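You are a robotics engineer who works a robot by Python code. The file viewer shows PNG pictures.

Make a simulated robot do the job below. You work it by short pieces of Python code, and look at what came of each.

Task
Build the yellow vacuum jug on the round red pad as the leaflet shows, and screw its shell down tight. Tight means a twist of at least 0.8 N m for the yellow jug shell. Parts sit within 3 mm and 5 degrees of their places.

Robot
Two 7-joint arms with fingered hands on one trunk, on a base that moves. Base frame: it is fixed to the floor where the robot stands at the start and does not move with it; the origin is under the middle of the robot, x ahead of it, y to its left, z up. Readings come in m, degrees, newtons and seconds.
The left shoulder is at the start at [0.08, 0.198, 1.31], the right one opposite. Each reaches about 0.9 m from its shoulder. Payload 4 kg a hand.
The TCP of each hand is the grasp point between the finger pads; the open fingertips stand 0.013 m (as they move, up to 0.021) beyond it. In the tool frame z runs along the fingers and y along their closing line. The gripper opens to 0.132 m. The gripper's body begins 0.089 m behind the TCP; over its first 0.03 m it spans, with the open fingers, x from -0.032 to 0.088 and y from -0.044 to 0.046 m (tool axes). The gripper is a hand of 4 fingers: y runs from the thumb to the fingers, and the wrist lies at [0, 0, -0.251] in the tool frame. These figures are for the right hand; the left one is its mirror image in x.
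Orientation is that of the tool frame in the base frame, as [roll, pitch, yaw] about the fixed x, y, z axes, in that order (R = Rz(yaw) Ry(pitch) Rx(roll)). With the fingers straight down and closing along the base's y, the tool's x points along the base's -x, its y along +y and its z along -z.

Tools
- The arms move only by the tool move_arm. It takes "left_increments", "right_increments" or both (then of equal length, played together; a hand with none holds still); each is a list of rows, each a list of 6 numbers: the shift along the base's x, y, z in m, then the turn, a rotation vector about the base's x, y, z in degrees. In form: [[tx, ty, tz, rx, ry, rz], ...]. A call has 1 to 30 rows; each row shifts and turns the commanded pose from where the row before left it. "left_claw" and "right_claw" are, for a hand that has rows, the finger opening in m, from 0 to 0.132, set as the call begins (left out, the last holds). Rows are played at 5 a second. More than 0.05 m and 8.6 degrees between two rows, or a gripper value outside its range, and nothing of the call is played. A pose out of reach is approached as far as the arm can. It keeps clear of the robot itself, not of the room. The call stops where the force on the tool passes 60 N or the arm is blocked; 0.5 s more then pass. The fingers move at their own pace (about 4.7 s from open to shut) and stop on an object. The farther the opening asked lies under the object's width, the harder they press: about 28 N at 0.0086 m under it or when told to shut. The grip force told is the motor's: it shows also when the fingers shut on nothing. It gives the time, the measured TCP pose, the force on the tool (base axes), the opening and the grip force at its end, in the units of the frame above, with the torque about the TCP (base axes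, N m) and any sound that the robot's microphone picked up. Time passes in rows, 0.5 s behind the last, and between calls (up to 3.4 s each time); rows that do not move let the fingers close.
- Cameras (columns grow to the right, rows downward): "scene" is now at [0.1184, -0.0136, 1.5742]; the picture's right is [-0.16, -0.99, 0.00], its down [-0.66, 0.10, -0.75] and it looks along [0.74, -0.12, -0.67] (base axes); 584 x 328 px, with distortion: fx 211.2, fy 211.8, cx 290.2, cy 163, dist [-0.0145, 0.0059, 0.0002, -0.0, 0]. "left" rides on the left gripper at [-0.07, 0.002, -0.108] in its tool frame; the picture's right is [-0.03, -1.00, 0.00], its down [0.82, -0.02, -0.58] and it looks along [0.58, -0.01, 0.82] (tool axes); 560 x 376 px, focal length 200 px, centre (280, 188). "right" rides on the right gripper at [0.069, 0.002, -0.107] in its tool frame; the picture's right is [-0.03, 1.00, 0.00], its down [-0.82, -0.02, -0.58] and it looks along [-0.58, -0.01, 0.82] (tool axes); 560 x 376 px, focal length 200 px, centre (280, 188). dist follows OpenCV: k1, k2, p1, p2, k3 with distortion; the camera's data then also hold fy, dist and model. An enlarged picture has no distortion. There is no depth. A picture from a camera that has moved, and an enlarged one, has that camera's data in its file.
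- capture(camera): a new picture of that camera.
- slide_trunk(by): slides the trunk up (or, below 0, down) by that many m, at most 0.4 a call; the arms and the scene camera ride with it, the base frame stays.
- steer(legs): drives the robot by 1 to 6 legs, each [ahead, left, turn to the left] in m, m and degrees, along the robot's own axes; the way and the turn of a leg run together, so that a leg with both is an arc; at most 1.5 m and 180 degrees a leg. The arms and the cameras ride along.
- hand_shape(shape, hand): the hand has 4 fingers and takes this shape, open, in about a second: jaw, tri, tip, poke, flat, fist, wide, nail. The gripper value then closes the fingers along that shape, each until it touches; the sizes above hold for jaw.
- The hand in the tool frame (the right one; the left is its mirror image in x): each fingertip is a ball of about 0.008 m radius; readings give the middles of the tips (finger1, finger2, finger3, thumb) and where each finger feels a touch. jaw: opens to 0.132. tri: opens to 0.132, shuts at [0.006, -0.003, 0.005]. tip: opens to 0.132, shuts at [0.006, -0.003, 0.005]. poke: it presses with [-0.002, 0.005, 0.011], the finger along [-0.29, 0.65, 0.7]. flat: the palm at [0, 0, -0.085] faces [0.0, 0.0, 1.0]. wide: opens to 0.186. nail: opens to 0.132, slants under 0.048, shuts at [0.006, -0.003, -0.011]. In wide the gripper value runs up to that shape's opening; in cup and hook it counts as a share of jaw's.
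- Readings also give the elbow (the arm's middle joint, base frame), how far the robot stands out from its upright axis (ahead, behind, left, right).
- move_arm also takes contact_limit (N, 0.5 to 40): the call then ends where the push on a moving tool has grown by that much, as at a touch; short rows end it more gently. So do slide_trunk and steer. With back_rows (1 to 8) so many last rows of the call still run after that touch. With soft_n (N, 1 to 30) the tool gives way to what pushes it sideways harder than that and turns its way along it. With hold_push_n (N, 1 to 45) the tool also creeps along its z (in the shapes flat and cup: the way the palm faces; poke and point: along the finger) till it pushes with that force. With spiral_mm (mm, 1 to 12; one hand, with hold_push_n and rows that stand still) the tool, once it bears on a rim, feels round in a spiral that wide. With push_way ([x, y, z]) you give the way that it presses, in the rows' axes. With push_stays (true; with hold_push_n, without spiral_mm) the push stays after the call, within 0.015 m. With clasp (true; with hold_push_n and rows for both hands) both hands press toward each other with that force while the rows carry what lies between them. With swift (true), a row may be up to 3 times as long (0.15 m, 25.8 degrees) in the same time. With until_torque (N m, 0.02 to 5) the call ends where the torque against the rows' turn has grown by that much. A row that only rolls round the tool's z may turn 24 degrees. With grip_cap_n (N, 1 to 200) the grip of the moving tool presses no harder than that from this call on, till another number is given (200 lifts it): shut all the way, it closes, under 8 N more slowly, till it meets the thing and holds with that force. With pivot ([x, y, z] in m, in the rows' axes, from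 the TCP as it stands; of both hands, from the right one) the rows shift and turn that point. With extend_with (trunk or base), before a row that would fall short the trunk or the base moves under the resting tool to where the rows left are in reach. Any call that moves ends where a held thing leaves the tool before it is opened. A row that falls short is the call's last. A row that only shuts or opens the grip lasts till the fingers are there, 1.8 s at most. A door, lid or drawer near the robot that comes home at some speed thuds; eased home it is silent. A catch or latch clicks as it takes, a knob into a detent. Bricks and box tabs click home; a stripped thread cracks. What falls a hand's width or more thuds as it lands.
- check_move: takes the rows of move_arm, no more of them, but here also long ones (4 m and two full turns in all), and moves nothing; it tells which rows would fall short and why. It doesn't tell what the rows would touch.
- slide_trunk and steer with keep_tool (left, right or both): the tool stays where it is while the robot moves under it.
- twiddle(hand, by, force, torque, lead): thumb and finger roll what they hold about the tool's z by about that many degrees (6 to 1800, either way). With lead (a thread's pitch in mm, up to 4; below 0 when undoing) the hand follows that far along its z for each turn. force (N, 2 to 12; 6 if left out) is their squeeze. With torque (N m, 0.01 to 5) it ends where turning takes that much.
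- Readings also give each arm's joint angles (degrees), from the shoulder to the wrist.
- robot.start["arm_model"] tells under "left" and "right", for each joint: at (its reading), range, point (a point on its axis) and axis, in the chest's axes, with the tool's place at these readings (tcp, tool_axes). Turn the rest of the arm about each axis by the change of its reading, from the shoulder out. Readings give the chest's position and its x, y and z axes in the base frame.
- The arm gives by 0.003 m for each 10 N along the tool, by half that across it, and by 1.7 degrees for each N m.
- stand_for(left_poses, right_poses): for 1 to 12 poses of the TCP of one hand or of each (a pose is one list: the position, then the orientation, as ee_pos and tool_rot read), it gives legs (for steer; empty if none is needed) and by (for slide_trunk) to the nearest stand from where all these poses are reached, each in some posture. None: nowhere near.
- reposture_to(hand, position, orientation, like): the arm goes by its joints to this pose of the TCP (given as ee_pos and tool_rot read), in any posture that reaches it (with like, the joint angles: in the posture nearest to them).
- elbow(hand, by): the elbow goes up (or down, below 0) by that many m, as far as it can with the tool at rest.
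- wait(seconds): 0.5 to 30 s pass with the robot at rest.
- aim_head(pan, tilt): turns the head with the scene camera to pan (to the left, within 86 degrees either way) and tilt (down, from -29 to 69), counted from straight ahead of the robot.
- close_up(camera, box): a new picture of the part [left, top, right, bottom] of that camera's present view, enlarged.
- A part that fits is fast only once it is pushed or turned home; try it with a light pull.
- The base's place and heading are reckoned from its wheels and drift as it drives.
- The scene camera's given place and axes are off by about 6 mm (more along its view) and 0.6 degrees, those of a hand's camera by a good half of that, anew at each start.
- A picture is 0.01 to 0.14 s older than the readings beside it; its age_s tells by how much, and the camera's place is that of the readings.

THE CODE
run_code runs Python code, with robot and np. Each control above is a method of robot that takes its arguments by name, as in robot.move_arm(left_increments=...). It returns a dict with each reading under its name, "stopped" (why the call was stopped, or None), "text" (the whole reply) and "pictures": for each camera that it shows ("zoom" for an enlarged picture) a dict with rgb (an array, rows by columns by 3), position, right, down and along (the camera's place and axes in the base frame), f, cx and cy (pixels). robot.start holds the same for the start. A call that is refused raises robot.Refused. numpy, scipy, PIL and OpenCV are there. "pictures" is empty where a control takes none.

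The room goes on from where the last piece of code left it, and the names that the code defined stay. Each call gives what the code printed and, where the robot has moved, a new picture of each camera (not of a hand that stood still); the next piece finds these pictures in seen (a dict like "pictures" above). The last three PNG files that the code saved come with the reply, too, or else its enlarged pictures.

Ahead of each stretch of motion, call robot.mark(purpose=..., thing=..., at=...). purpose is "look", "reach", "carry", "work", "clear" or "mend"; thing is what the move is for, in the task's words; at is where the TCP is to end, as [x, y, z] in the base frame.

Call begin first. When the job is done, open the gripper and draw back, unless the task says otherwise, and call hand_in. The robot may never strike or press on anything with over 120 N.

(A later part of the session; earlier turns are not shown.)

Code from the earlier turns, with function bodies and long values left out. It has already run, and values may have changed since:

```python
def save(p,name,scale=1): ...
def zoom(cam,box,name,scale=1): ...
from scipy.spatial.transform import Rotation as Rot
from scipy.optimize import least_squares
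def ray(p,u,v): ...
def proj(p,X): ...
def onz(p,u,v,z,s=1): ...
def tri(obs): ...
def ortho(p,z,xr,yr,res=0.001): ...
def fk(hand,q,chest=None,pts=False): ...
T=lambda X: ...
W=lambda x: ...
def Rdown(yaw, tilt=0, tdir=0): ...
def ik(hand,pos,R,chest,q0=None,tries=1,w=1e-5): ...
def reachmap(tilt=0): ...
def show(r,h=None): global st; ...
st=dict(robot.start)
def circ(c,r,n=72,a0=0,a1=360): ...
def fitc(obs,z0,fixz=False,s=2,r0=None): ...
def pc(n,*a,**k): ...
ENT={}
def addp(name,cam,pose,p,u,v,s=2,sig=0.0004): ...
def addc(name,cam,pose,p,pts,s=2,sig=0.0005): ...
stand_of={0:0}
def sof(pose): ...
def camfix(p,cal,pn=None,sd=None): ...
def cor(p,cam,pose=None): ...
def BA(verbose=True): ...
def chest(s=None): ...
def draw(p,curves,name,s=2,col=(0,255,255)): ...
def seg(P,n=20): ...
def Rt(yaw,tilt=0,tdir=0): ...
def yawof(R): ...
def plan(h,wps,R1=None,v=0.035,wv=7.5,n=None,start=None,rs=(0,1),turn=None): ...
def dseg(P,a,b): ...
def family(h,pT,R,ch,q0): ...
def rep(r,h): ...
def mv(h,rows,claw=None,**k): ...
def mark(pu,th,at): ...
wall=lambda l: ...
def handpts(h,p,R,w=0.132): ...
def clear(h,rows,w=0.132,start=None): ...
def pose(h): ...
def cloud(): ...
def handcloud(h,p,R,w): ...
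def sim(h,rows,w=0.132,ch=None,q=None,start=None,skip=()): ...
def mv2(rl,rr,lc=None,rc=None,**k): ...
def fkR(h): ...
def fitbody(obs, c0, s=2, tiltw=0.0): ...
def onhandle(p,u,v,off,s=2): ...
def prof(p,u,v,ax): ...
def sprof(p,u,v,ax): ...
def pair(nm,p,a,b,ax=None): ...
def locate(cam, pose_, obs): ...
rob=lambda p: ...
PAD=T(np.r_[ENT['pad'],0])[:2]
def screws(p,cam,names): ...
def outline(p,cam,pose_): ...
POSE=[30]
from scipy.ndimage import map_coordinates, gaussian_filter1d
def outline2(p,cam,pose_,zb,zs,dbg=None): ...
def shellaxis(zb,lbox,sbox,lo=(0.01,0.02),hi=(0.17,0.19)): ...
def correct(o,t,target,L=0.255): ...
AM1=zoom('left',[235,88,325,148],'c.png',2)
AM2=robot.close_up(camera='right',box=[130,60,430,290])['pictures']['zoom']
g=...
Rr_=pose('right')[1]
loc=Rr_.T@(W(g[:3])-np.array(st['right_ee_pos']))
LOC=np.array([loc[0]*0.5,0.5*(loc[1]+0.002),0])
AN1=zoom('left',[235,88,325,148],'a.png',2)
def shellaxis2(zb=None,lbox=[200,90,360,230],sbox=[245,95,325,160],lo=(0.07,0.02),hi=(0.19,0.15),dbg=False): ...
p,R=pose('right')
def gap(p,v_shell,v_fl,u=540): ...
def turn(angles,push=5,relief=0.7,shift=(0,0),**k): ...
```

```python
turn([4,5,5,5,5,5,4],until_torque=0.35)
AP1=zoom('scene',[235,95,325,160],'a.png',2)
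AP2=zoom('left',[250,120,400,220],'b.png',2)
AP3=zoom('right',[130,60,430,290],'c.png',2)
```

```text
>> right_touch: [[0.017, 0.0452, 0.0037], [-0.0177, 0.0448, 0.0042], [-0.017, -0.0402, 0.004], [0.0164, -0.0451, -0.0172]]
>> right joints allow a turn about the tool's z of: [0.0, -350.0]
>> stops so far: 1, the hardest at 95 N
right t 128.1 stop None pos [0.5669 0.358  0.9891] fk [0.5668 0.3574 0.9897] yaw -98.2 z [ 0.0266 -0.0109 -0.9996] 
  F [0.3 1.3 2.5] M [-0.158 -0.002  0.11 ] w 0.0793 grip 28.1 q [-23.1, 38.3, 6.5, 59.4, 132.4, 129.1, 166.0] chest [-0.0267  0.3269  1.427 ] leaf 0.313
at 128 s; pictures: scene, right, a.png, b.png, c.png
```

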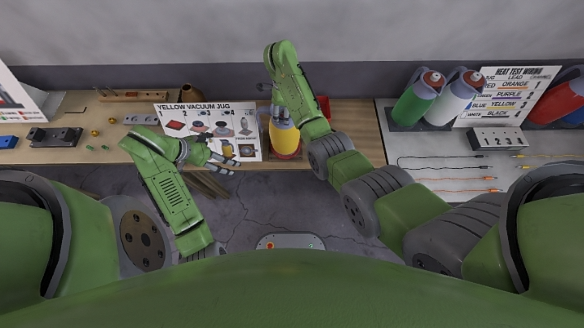

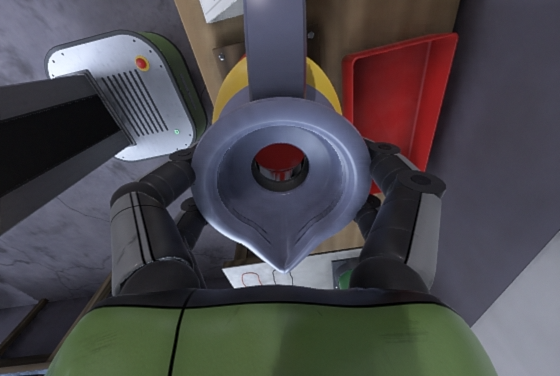

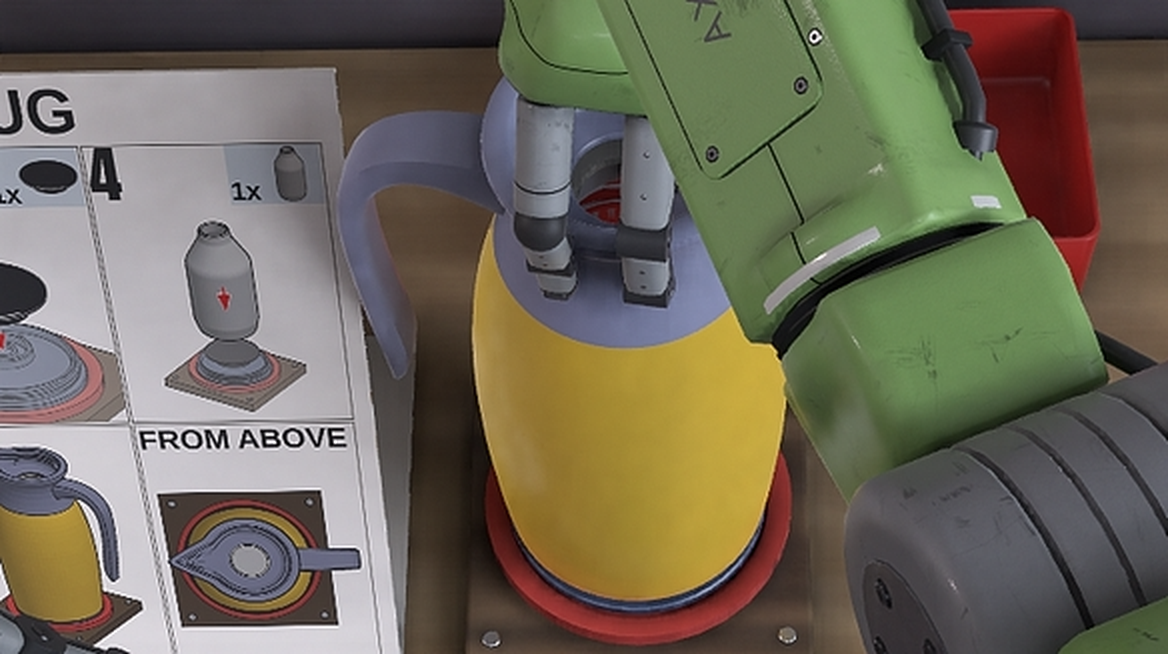

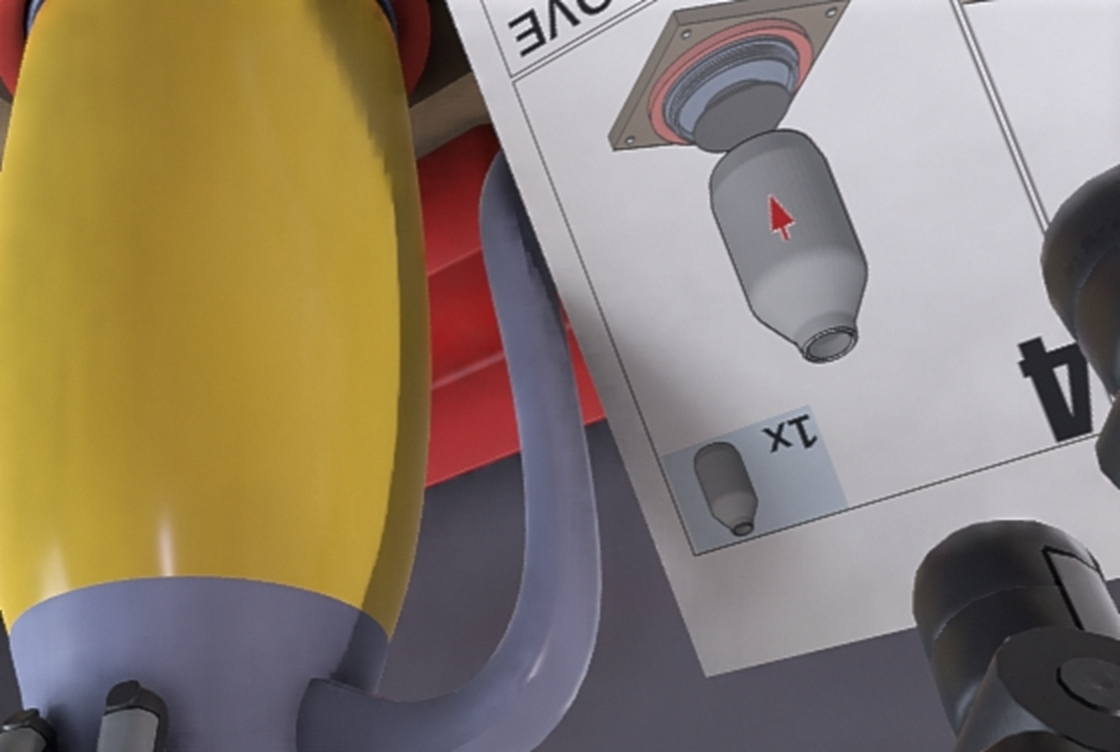

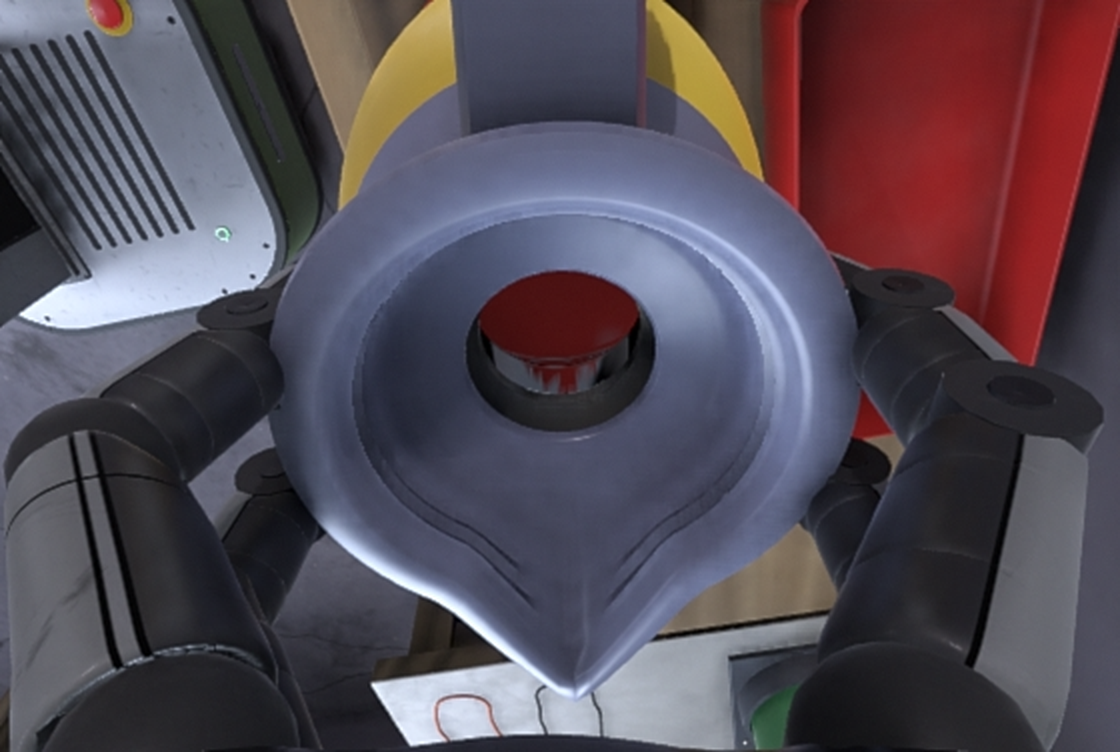

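```python
AX=np.array([0.5692,0.3593])
def regrip(back,zg,cap=13):
    p,R=pose('right');y0=yawof(R)
    mark('reach','yellow jug shell',(*AX,zg))
    r0=plan('right',[(*AX,p[2]+0.012),(*AX,zg+0.043)],Rt(y0),n=4)
    mv('right',np.r_[[[0,0,0.001,0,0,0]],np.zeros((5,6)),r0],claw=0.118)
    if st['stopped']:return
    p,R=pose('right');n=int(np.ceil(back/23.5))+1;w=np.ones(n);w[0]=w[-1]=0.5;w*=back/w.sum()
    r1=np.c_[np.zeros((n,3)),np.outer(w,-R[:,2])];s=(p,Rot.from_rotvec(np.radians(-back*R[:,2])).as_matrix()@R)
    r2=plan('right',[(*AX,zg+0.02),(*AX,zg)],Rt(y0+back),n=4,start=s)
    t=robot.check_move(right_increments=np.r_[r1,r2].tolist())['text']
    if not t.startswith('every row'): print(t);return
    mv('right',np.r_[r1,r2])
regrip(329,0.990)
AQ1=zoom('right',[130,60,430,290],'a.png',2)
AQ2=zoom('left',[235,88,325,148],'b.png',2)
```

```text
>> right joints allow a turn about the tool's z of: [10.0, -340.0]
>> stops so far: 1, the hardest at 95 N
right t 130.5 stop None pos [0.5687 0.3589 1.0319] fk [0.5679 0.3582 1.0324] yaw -98.2 z [ 0.0017 -0.0002 -1.    ] 
  F [0.2 0.1 0.4] M [-0.025  0.019  0.   ] w 0.1175 grip 0.2 q [-22.6, 39.4, 11.2, 58.5, 126.1, 139.9, 158.2] chest [-0.0272  0.3267  1.427 ] leaf 0.350
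>> right joints allow a turn about the tool's z of: [330.0, -20.0]
>> stops so far: 1, the hardest at 95 N
right t 134.9 stop None pos [0.5692 0.3595 0.9912] fk [0.5684 0.3599 0.992 ] yaw -129.5 z [ 0.0011  0.0013 -1.    ] 
  F [0.1 0.7 0. ] M [0.008 0.006 0.01 ] w 0.1175 grip 0.0 q [-22.6, 29.8, 43.6, 18.5, 143.6, 112.0, -153.1] chest [-0.0274  0.3274  1.4288] leaf 0.313
at 135 s; pictures: scene, right, a.png, b.png
```

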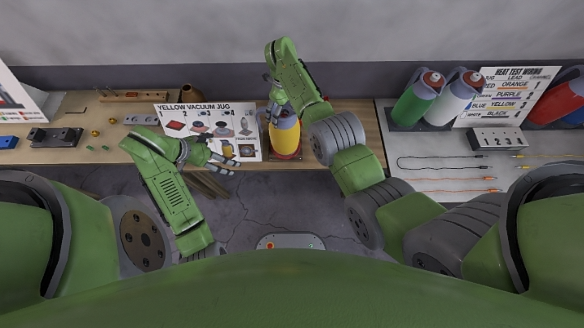

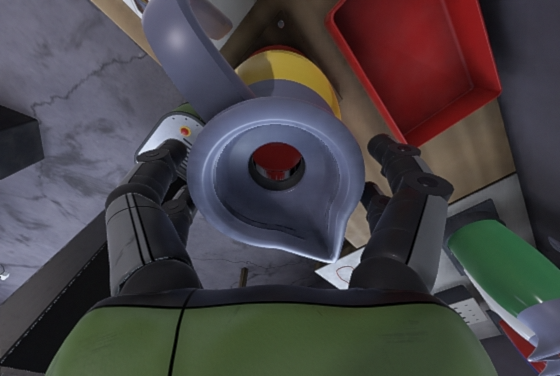

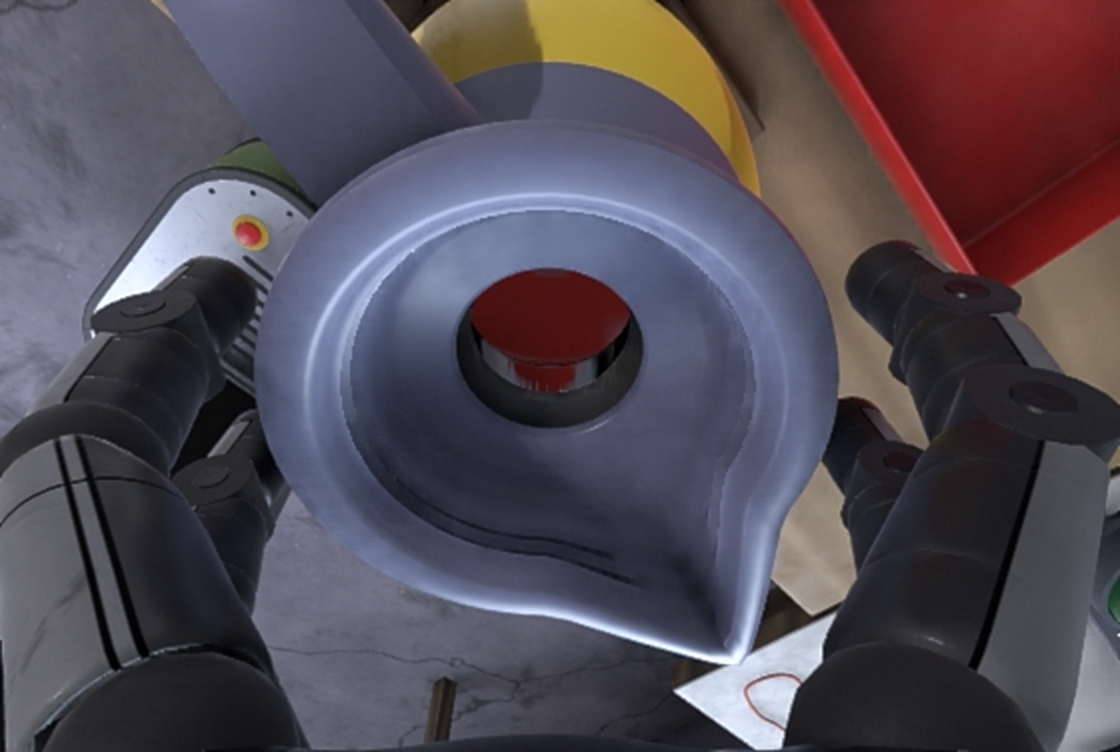

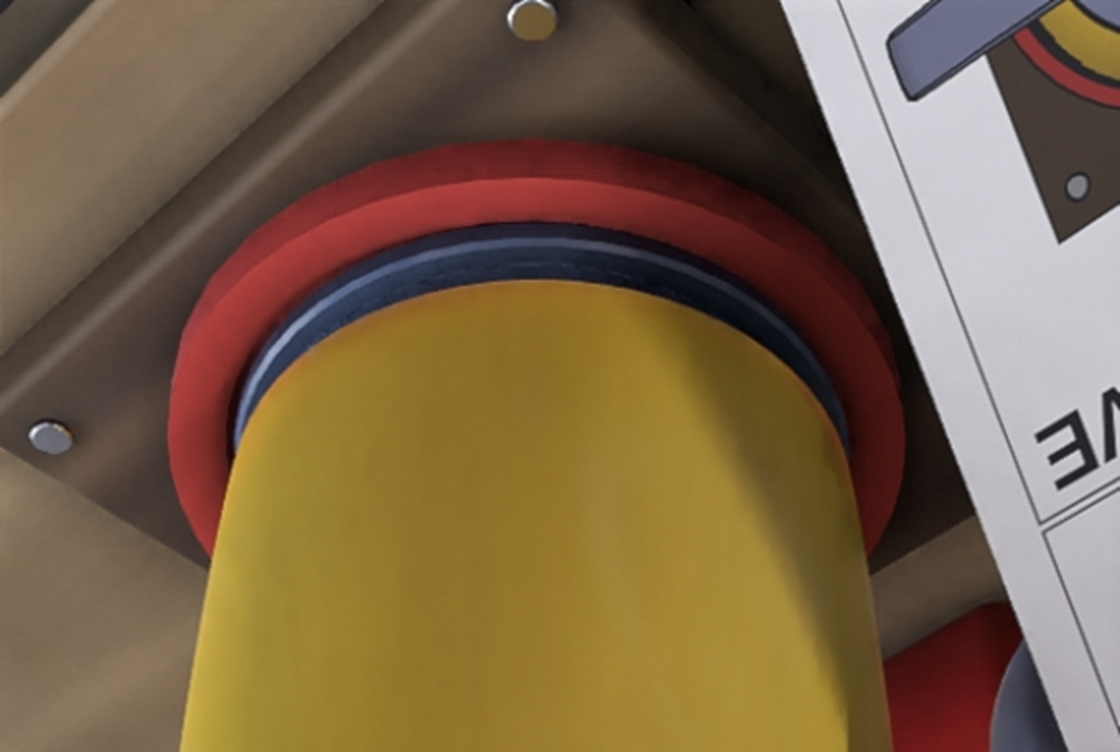

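```python
def close_(cap,dy=-0.0006,dx=0.0):
    p,R=pose('right');mv('right',np.r_[[np.r_[R@[dx,dy,0],0,0,0]],np.zeros((6,6))],claw=0.06,grip_cap_n=cap)
def roll(angles,push=4,**k):
    p,R=pose('right');rows=np.c_[np.zeros((len(angles),5)),-np.array(angles,float)]
    return mv('right',rows,pivot=(R@LOC).tolist(),**({'hold_push_n':push} if push else {}),**k)
mark('work','yellow jug shell',(*AX,0.987))
close_(13,dx=0.0005)
LOC=np.array([0.0003,0.001,0])
try: roll([5,8]+[12]*25+[6],until_torque=0.4)
except robot.Refused as e: print('refused',e)
AR1=zoom('right',[130,60,430,290],'a.png',2)
AR2=zoom('left',[235,88,325,148],'b.png',2)
```

```text
>> left_mean force: [-0.39, 0.01, 0.0]
>> right_mean force: [-0.26, -0.36, 0.02]
>> right_touch: [[0.0166, 0.0418, 0.0043], [-0.0171, 0.0431, 0.0048], [-0.0174, -0.0427, 0.004], [0.0172, -0.0488, -0.0193]]
>> right joints allow a turn about the tool's z of: [330.0, -20.0]
>> stops so far: 1, the hardest at 95 N
right t 137.2 stop None pos [0.5683 0.3598 0.9896] fk [0.5683 0.3599 0.9903] yaw -129.3 z [ 0.0027 -0.0022 -1.    ] 
  F [0.5 0.2 0.7] M [-0.16  -0.138  0.04 ] w 0.0817 grip 12.8 q [-22.8, 29.6, 43.6, 18.6, 143.3, 111.8, -152.9] chest [-0.0269  0.3273  1.4288] leaf 0.311
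>> right_touch: [[0.0172, 0.0416, 0.0044], [-0.0175, 0.0422, 0.0042], [-0.0171, -0.0426, 0.004], [0.0169, -0.0489, -0.0191]]
>> right joints allow a turn about the tool's z of: [10.0, -340.0]
>> stops so far: 1, the hardest at 95 N
right t 143.2 stop None pos [0.5694 0.3598 0.9862] fk [0.5689 0.3606 0.9872] yaw -88.4 z [-0.0019  0.0052 -1.    ] 
  F [-1.8  1.9  4.2] M [-0.002 -0.222  0.1  ] w 0.0815 grip 13.3 q [-22.6, 39.2, 8.9, 53.4, 135.4, 126.5, 157.6] chest [-0.0278  0.3277  1.4288] leaf 0.308
at 143 s; pictures: scene, right, a.png, b.png
```

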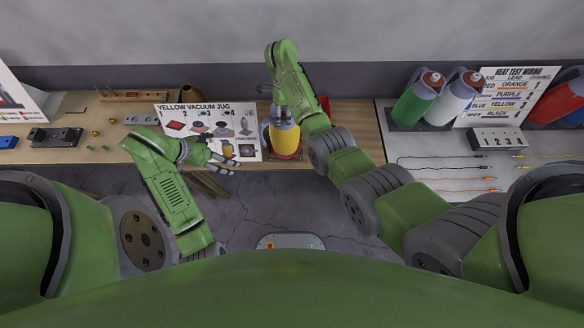

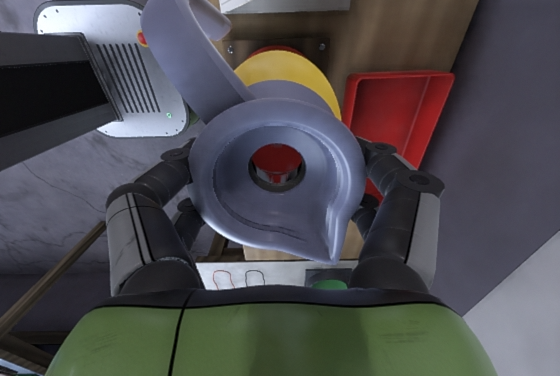

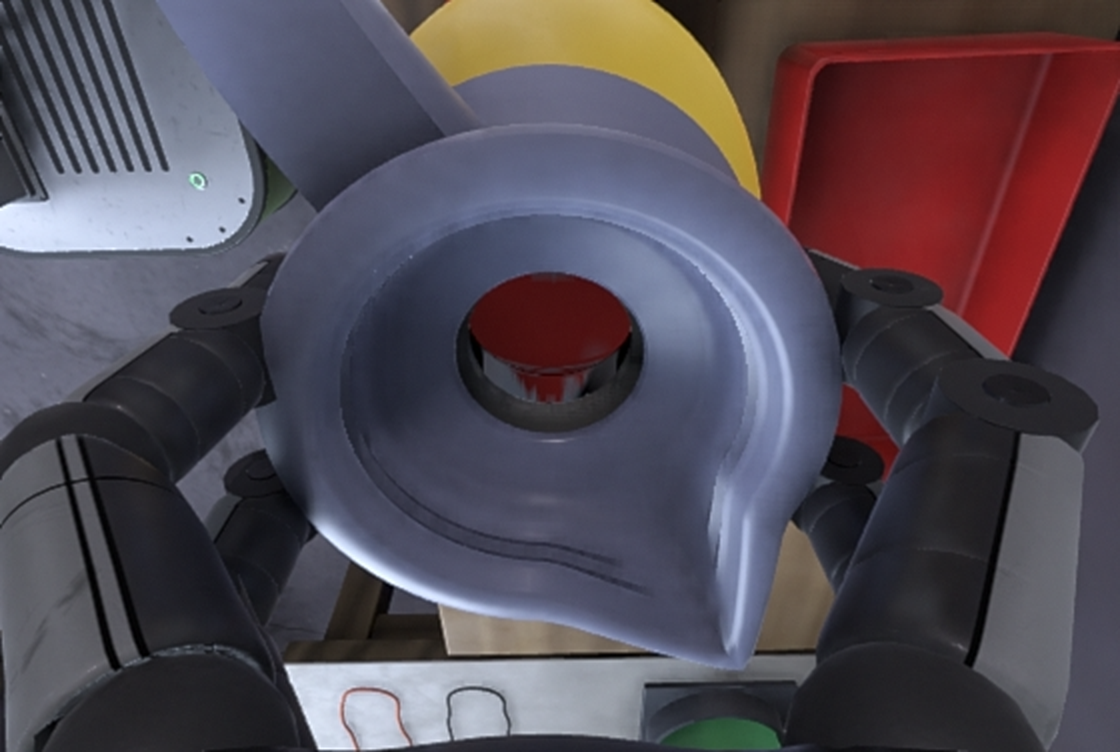

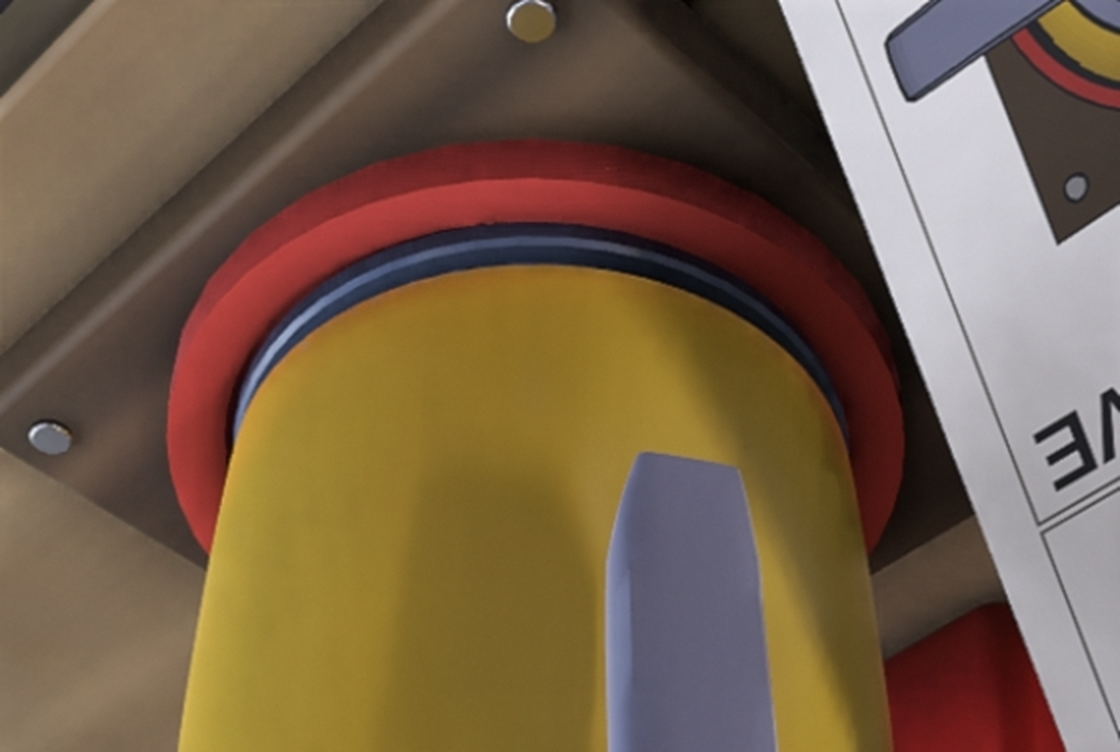

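```python
regrip(243,0.986)
AS1=zoom('right',[130,60,430,290],'a.png',2)
AS2=zoom('left',[235,88,325,148],'b.png',2)
```

```text
>> right joints allow a turn about the tool's z of: [20.0, -340.0]
>> stops so far: 1, the hardest at 95 N
right t 145.7 stop None pos [0.5688 0.3597 1.0283] fk [0.5687 0.3599 1.0292] yaw -88.4 z [-0.0068 -0.0054 -1.    ] 
  F [ 0.3 -0.   0.5] M [ 0.006 -0.008  0.01 ] w 0.118 grip 0.0 q [-22.7, 38.5, 14.6, 54.1, 127.9, 137.3, 150.4] chest [-0.027   0.3275  1.4288] leaf 0.346
>> right joints allow a turn about the tool's z of: [260.0, -100.0]
>> stops so far: 1, the hardest at 95 N
right t 149.3 stop None pos [0.5699 0.3585 0.986 ] fk [0.5705 0.3577 0.9866] yaw 154.8 z [-0.0053 -0.0072 -1.    ] 
  F [-0.  -0.1  0.2] M [-0.039  0.021  0.01 ] w 0.118 grip 0.2 q [-22.7, 31.0, 37.2, 25.1, 141.8, 114.5, -78.6] chest [-0.0258  0.326   1.4297] leaf 0.308
at 149 s; pictures: scene, right, a.png, b.png
```

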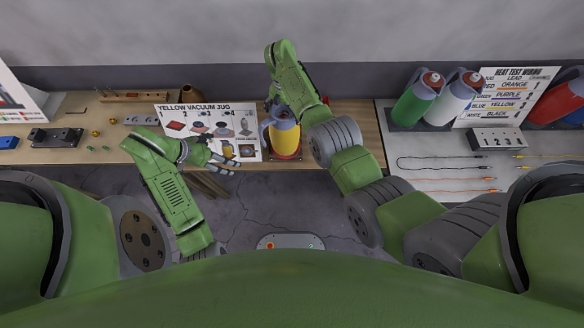

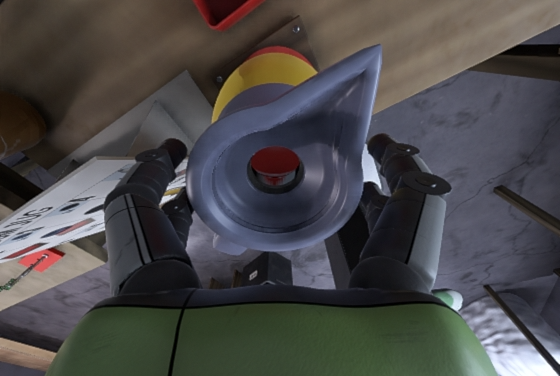

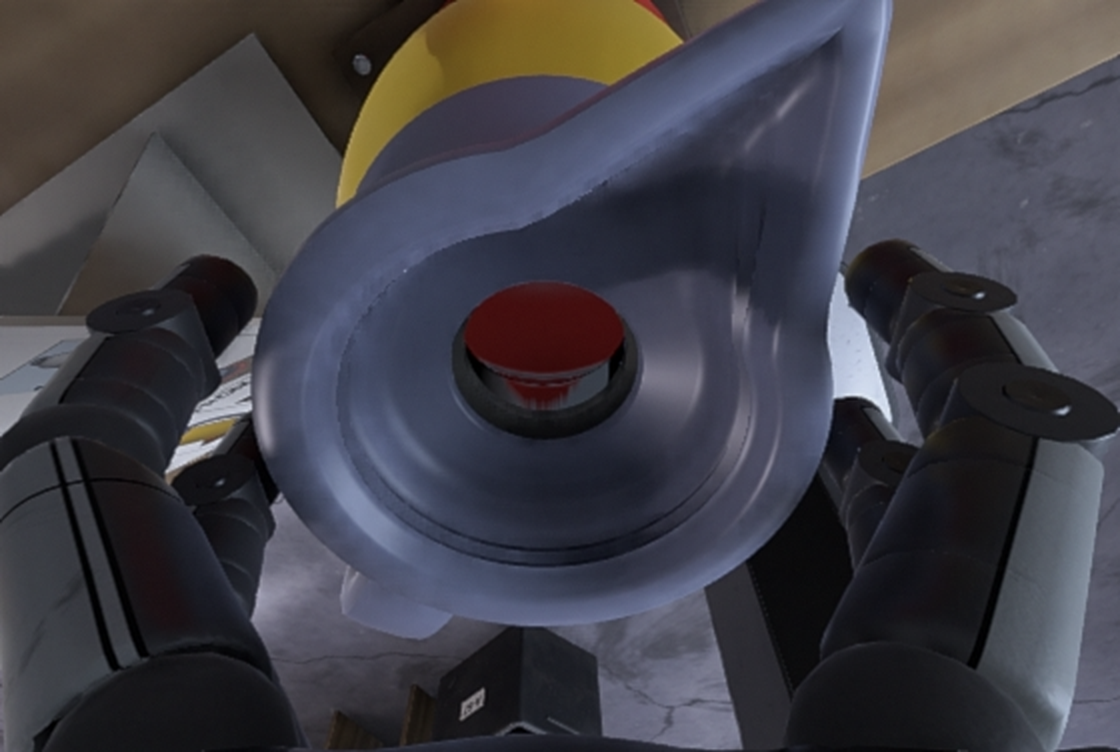

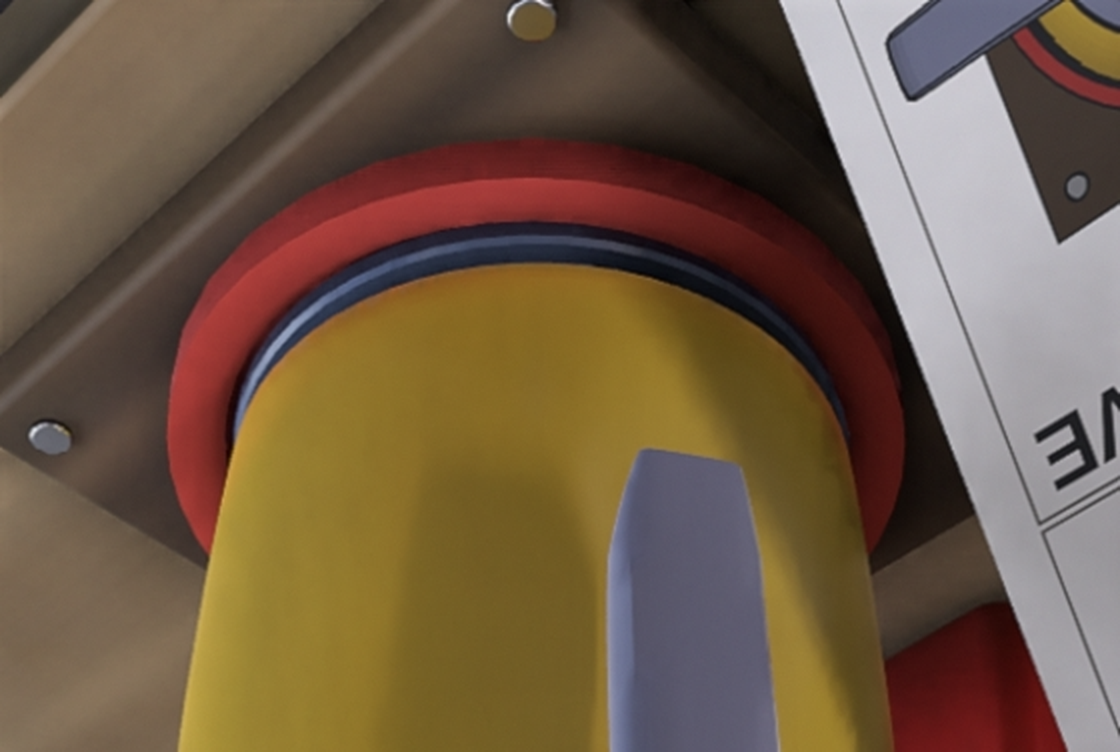

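```python
def centre_close(pic,hole,cap):
    p=cor(pic,'right');g=fitbody([(p,0,0.0209,hole)],(0.57,0.36,0.977),tiltw=1)
    zrel=g[2]-st['right_ee_pos'][2];print('hole z',g[2]);c=fitc([(p,hole)],ZH,True)[0]
    d=(c-np.array(st['right_ee_pos']))*[1,1,0];R=pose('right')[1];d-=R@[0.0006,0.0008,0];d[2]=0
    zt_=0.5*(R[:,2]+fkR('right')[:,2]);rv=np.degrees(np.cross(zt_,[0,0,-1]));print('shift',T(d),'rv',T(rv))
    mv('right',np.r_[[np.r_[d,rv]],np.zeros((6,6))],claw=0.06,grip_cap_n=cap)
ZH=0.9835-0.0071
mark('work','yellow jug shell',(*AX,0.984))
centre_close(AS1,[(546,279),(450,363),(643,363),(546,447)],13)
roll([5]+[8.4]*28+[6],until_torque=0.35)
AT1=zoom('right',[130,60,430,290],'a.png',2)
AT2=zoom('left',[235,88,325,148],'b.png',2)
```

```text
centre [0.5715 0.3605 0.9799] tilt deg [ 0. -0.] err 8e-05
hole z 0.9799107165956074
shift [-0.0001  0.0034  0.    ] rv [ 0.4148 -0.1994  0.    ]
>> left_mean force: [0.15, 0.09, 0.1]
>> right_mean force: [-0.69, -0.34, -0.04]
>> right_touch: [[0.0167, 0.0427, 0.0033], [-0.0173, 0.0427, 0.0032], [-0.0163, -0.0412, 0.0039], [0.0167, -0.0469, -0.0199]]
>> right joints allow a turn about the tool's z of: [250.0, -100.0]
>> stops so far: 1, the hardest at 95 N
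right t 151.8 stop None pos [0.5695 0.3611 0.9853] fk [0.5703 0.3606 0.9854] yaw 154.7 z [ 0.0017 -0.0046 -1.    ] 
  F [-0.3 -0.3 -0.5] M [-0.167  0.115  0.   ] w 0.0812 grip 13.0 q [-23.0, 30.9, 37.0, 25.4, 142.0, 114.1, -78.0] chest [-0.0254  0.3259  1.4297] leaf 0.306
>> right_touch: [[0.0171, 0.0435, 0.0039], [-0.017, 0.043, 0.0034], [-0.0165, -0.0418, 0.0038], [0.0174, -0.0469, -0.0196]]
>> right joints allow a turn about the tool's z of: [10.0, -340.0]
>> stops so far: 1, the hardest at 95 N
right t 158.2 stop None pos [0.5694 0.3611 0.9828] fk [0.5687 0.3609 0.9834] yaw -91.3 z [-0.0018 -0.0035 -1.    ] 
  F [-1.6  0.5  4.7] M [-0.064 -0.204  0.12 ] w 0.0805 grip 12.9 q [-22.9, 39.0, 10.1, 50.8, 136.5, 124.3, 162.1] chest [-0.0279  0.3259  1.4311] leaf 0.304
at 158 s; pictures: scene, right, a.png, b.png
```

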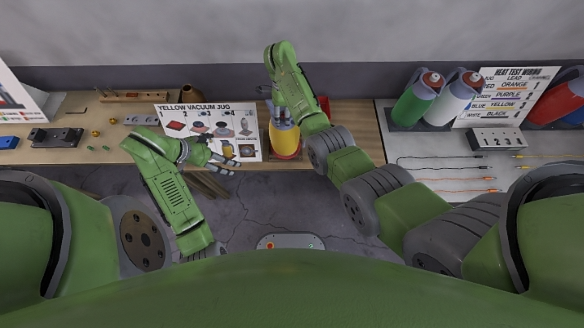

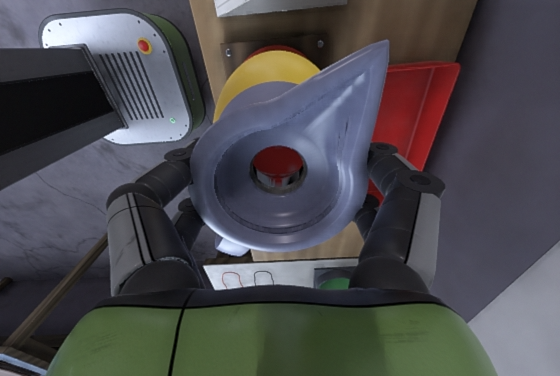

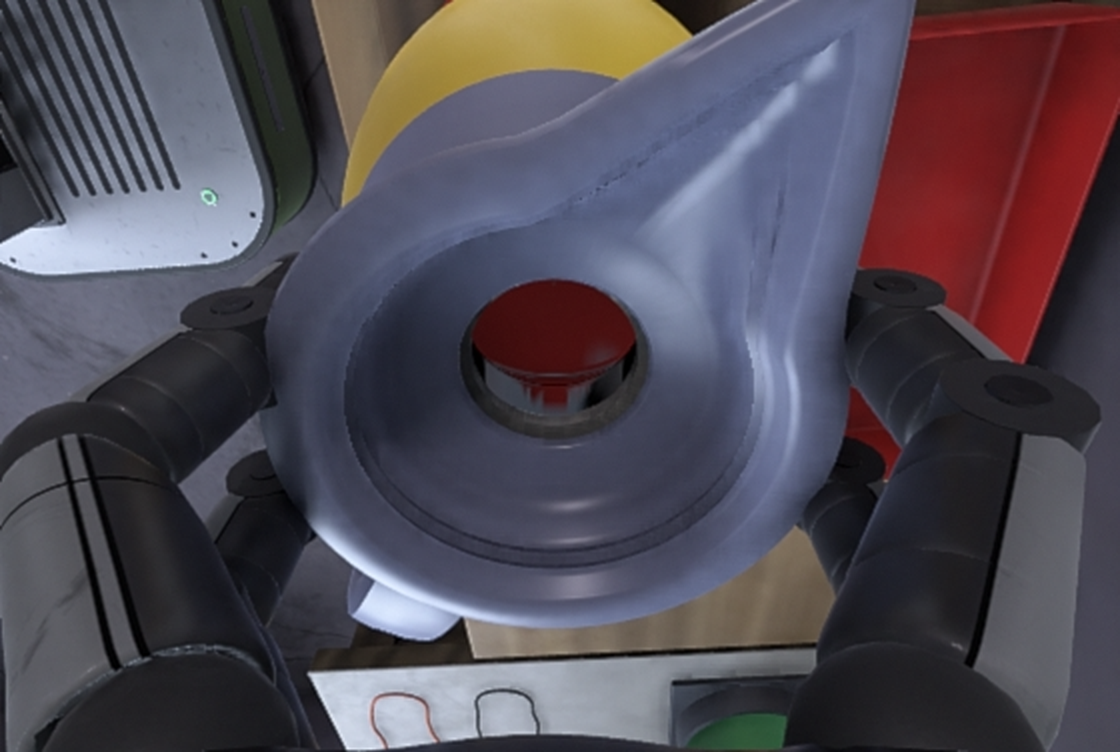

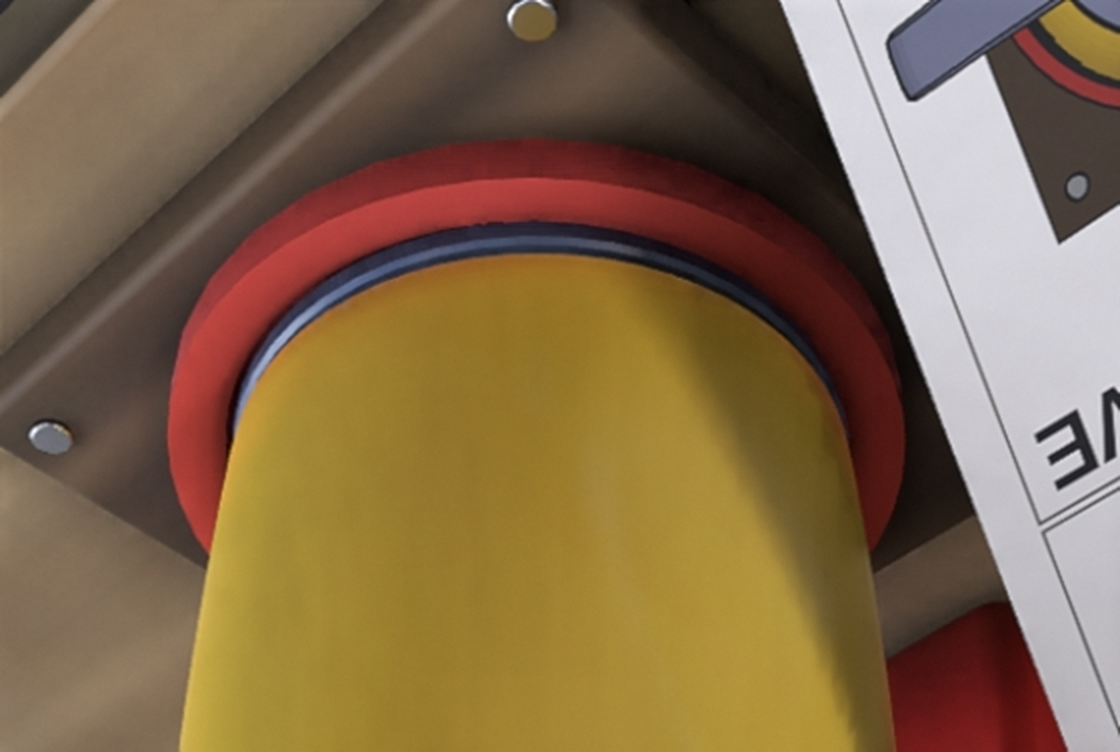

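```python
AX=np.array([0.569,0.360])
regrip(173,0.984)
AU1=zoom('right',[130,60,430,290],'a.png',2)
AU2=zoom('right',[235,135,320,200],'b.png',2)
AU3=zoom('scene',[255,100,315,160],'c.png',2)
```

```text
>> right joints allow a turn about the tool's z of: [20.0, -340.0]
>> stops so far: 1, the hardest at 95 N
right t 161.1 stop None pos [0.5688 0.36   1.025 ] fk [0.5685 0.3599 1.0258] yaw -91.4 z [-0.0017  0.0035 -1.    ] 
  F [-0.2  0.1 -0.4] M [-0.006  0.008  0.   ] w 0.1177 grip 0.0 q [-22.6, 37.1, 16.4, 52.9, 129.7, 135.2, 154.9] chest [-0.0266  0.3274  1.4309] leaf 0.344
>> right joints allow a turn about the tool's z of: [180.0, -170.0]
>> stops so far: 1, the hardest at 95 N
right t 164.1 stop None pos [0.5679 0.3594 0.9848] fk [0.5677 0.3598 0.9847] yaw 81.5 z [-0.0015  0.002  -1.    ] 
  F [-0.3  0.8 -0.5] M [0.005 0.028 0.01 ] w 0.1177 grip 0.1 q [-22.7, 31.7, 29.4, 35.3, 139.8, 118.8, -7.7] chest [-0.0265  0.3273  1.4309] leaf 0.306
at 164 s; pictures: scene, right, a.png, b.png, c.png
```

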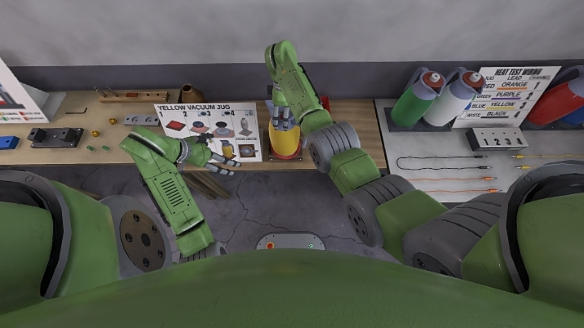

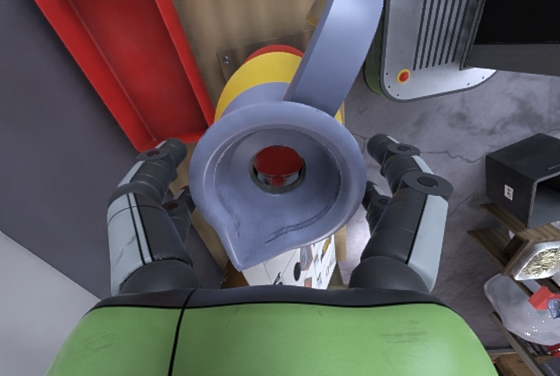

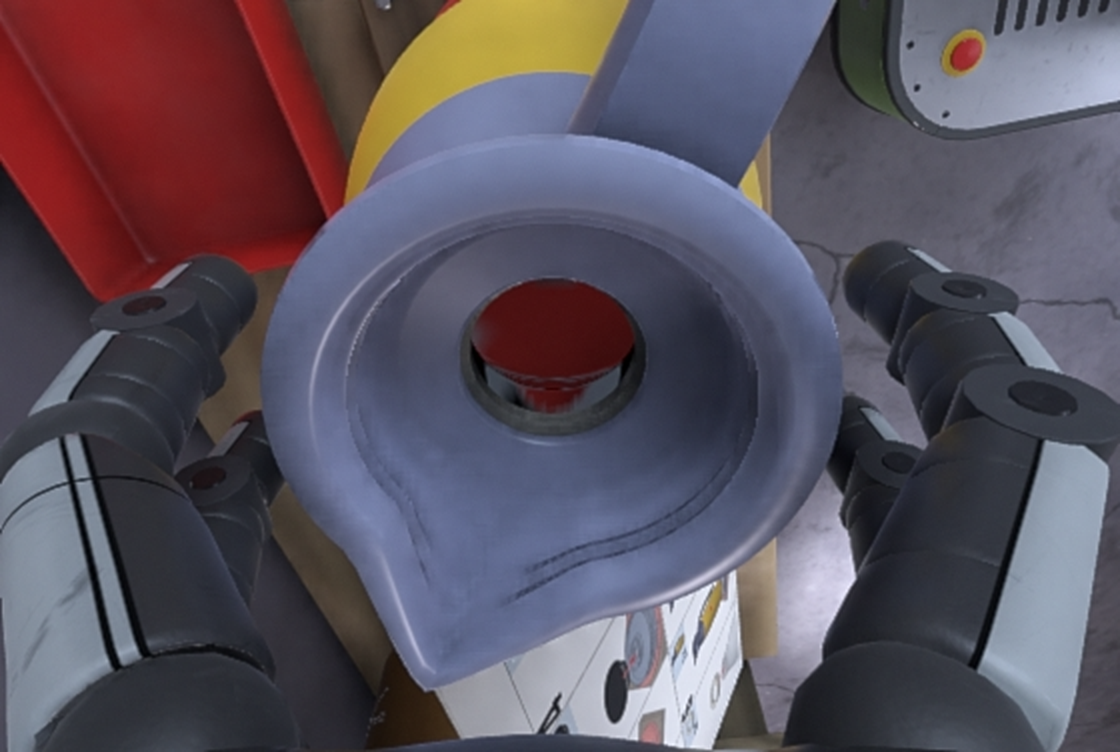

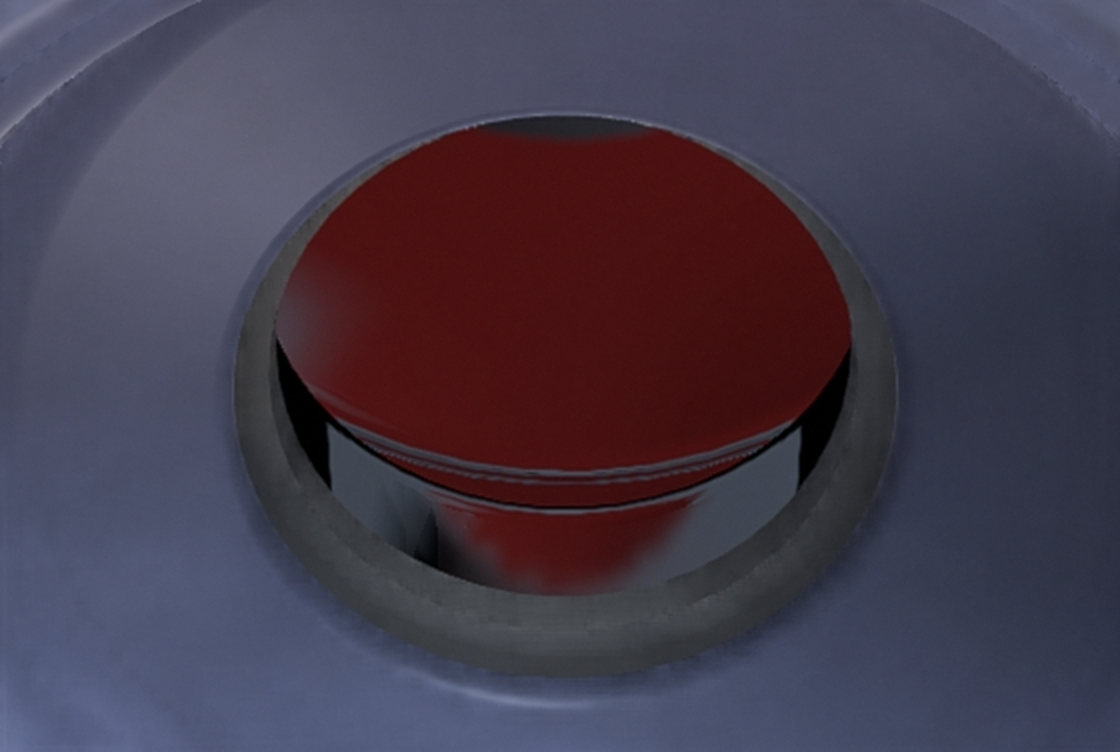

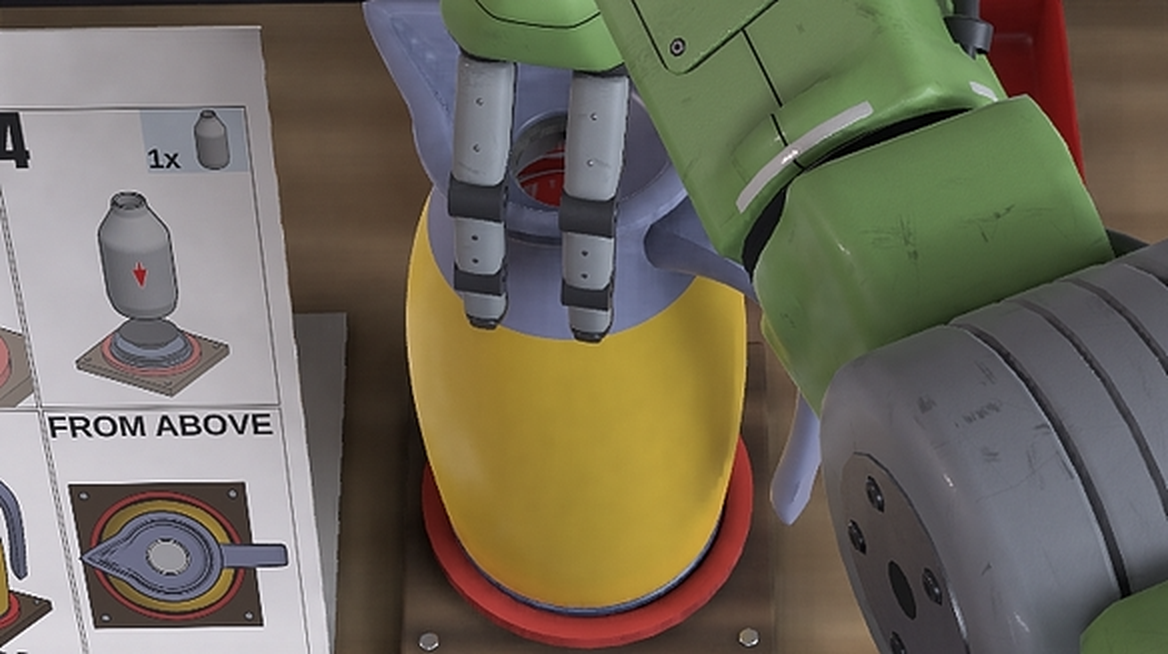

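```python
ZH=0.9745
mark('work','yellow jug shell',(*AX,0.983))
centre_close(AU1,[(553,276),(458,360),(649,360),(553,443)],14)
roll([3.5]*30,until_torque=0.35)
AV1=zoom('right',[130,60,430,290],'a.png',2)
AV2=zoom('left',[235,88,325,148],'b.png',2)
```

```text
centre [0.5701 0.3595 0.9761] tilt deg [-0. -0.] err 8e-05
hole z 0.9760900000205387
shift [0.0031 0.0018 0.    ] rv [-0.053  -0.0686  0.    ]
>> left_mean force: [0.12, 0.14, -0.03]
>> right_mean force: [-0.46, 0.7, 0.03]
>> right_touch: [[0.0171, 0.0432, 0.0045], [-0.0185, 0.0441, 0.0038], [-0.0168, -0.0414, 0.0032], [0.018, -0.0484, -0.0209]]
>> right joints allow a turn about the tool's z of: [180.0, -170.0]
>> stops so far: 1, the hardest at 95 N
right t 165.7 stop None pos [0.5703 0.3618 0.9825] fk [0.5707 0.3613 0.9829] yaw 81.6 z [-0.0101  0.0033 -0.9999] 
  F [-1.2  0.7  0. ] M [0.077 0.238 0.1  ] w 0.0816 grip 14.1 q [-22.6, 33.6, 27.7, 34.1, 140.6, 117.8, -7.2] chest [-0.0265  0.3274  1.4309] leaf 0.303
>> right_touch: [[0.0171, 0.043, 0.0036], [-0.0181, 0.0429, 0.0042], [-0.0173, -0.0405, 0.0041], [0.0176, -0.0476, -0.0192]]
>> right joints allow a turn about the tool's z of: [70.0, -270.0]
>> stops so far: 1, the hardest at 95 N
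right t 172.2 stop None pos [0.5705 0.3598 0.9811] fk [0.5698 0.3608 0.9808] yaw -23.2 z [-0.0018  0.0046 -1.    ] 
  F [-2.6  0.   3.4] M [-0.018  0.061  0.14 ] w 0.081 grip 14.2 q [-22.6, 36.7, 16.3, 45.3, 138.4, 121.7, 95.2] chest [-0.028   0.3268  1.4307] leaf 0.302
at 172 s; pictures: scene, right, a.png, b.png
```

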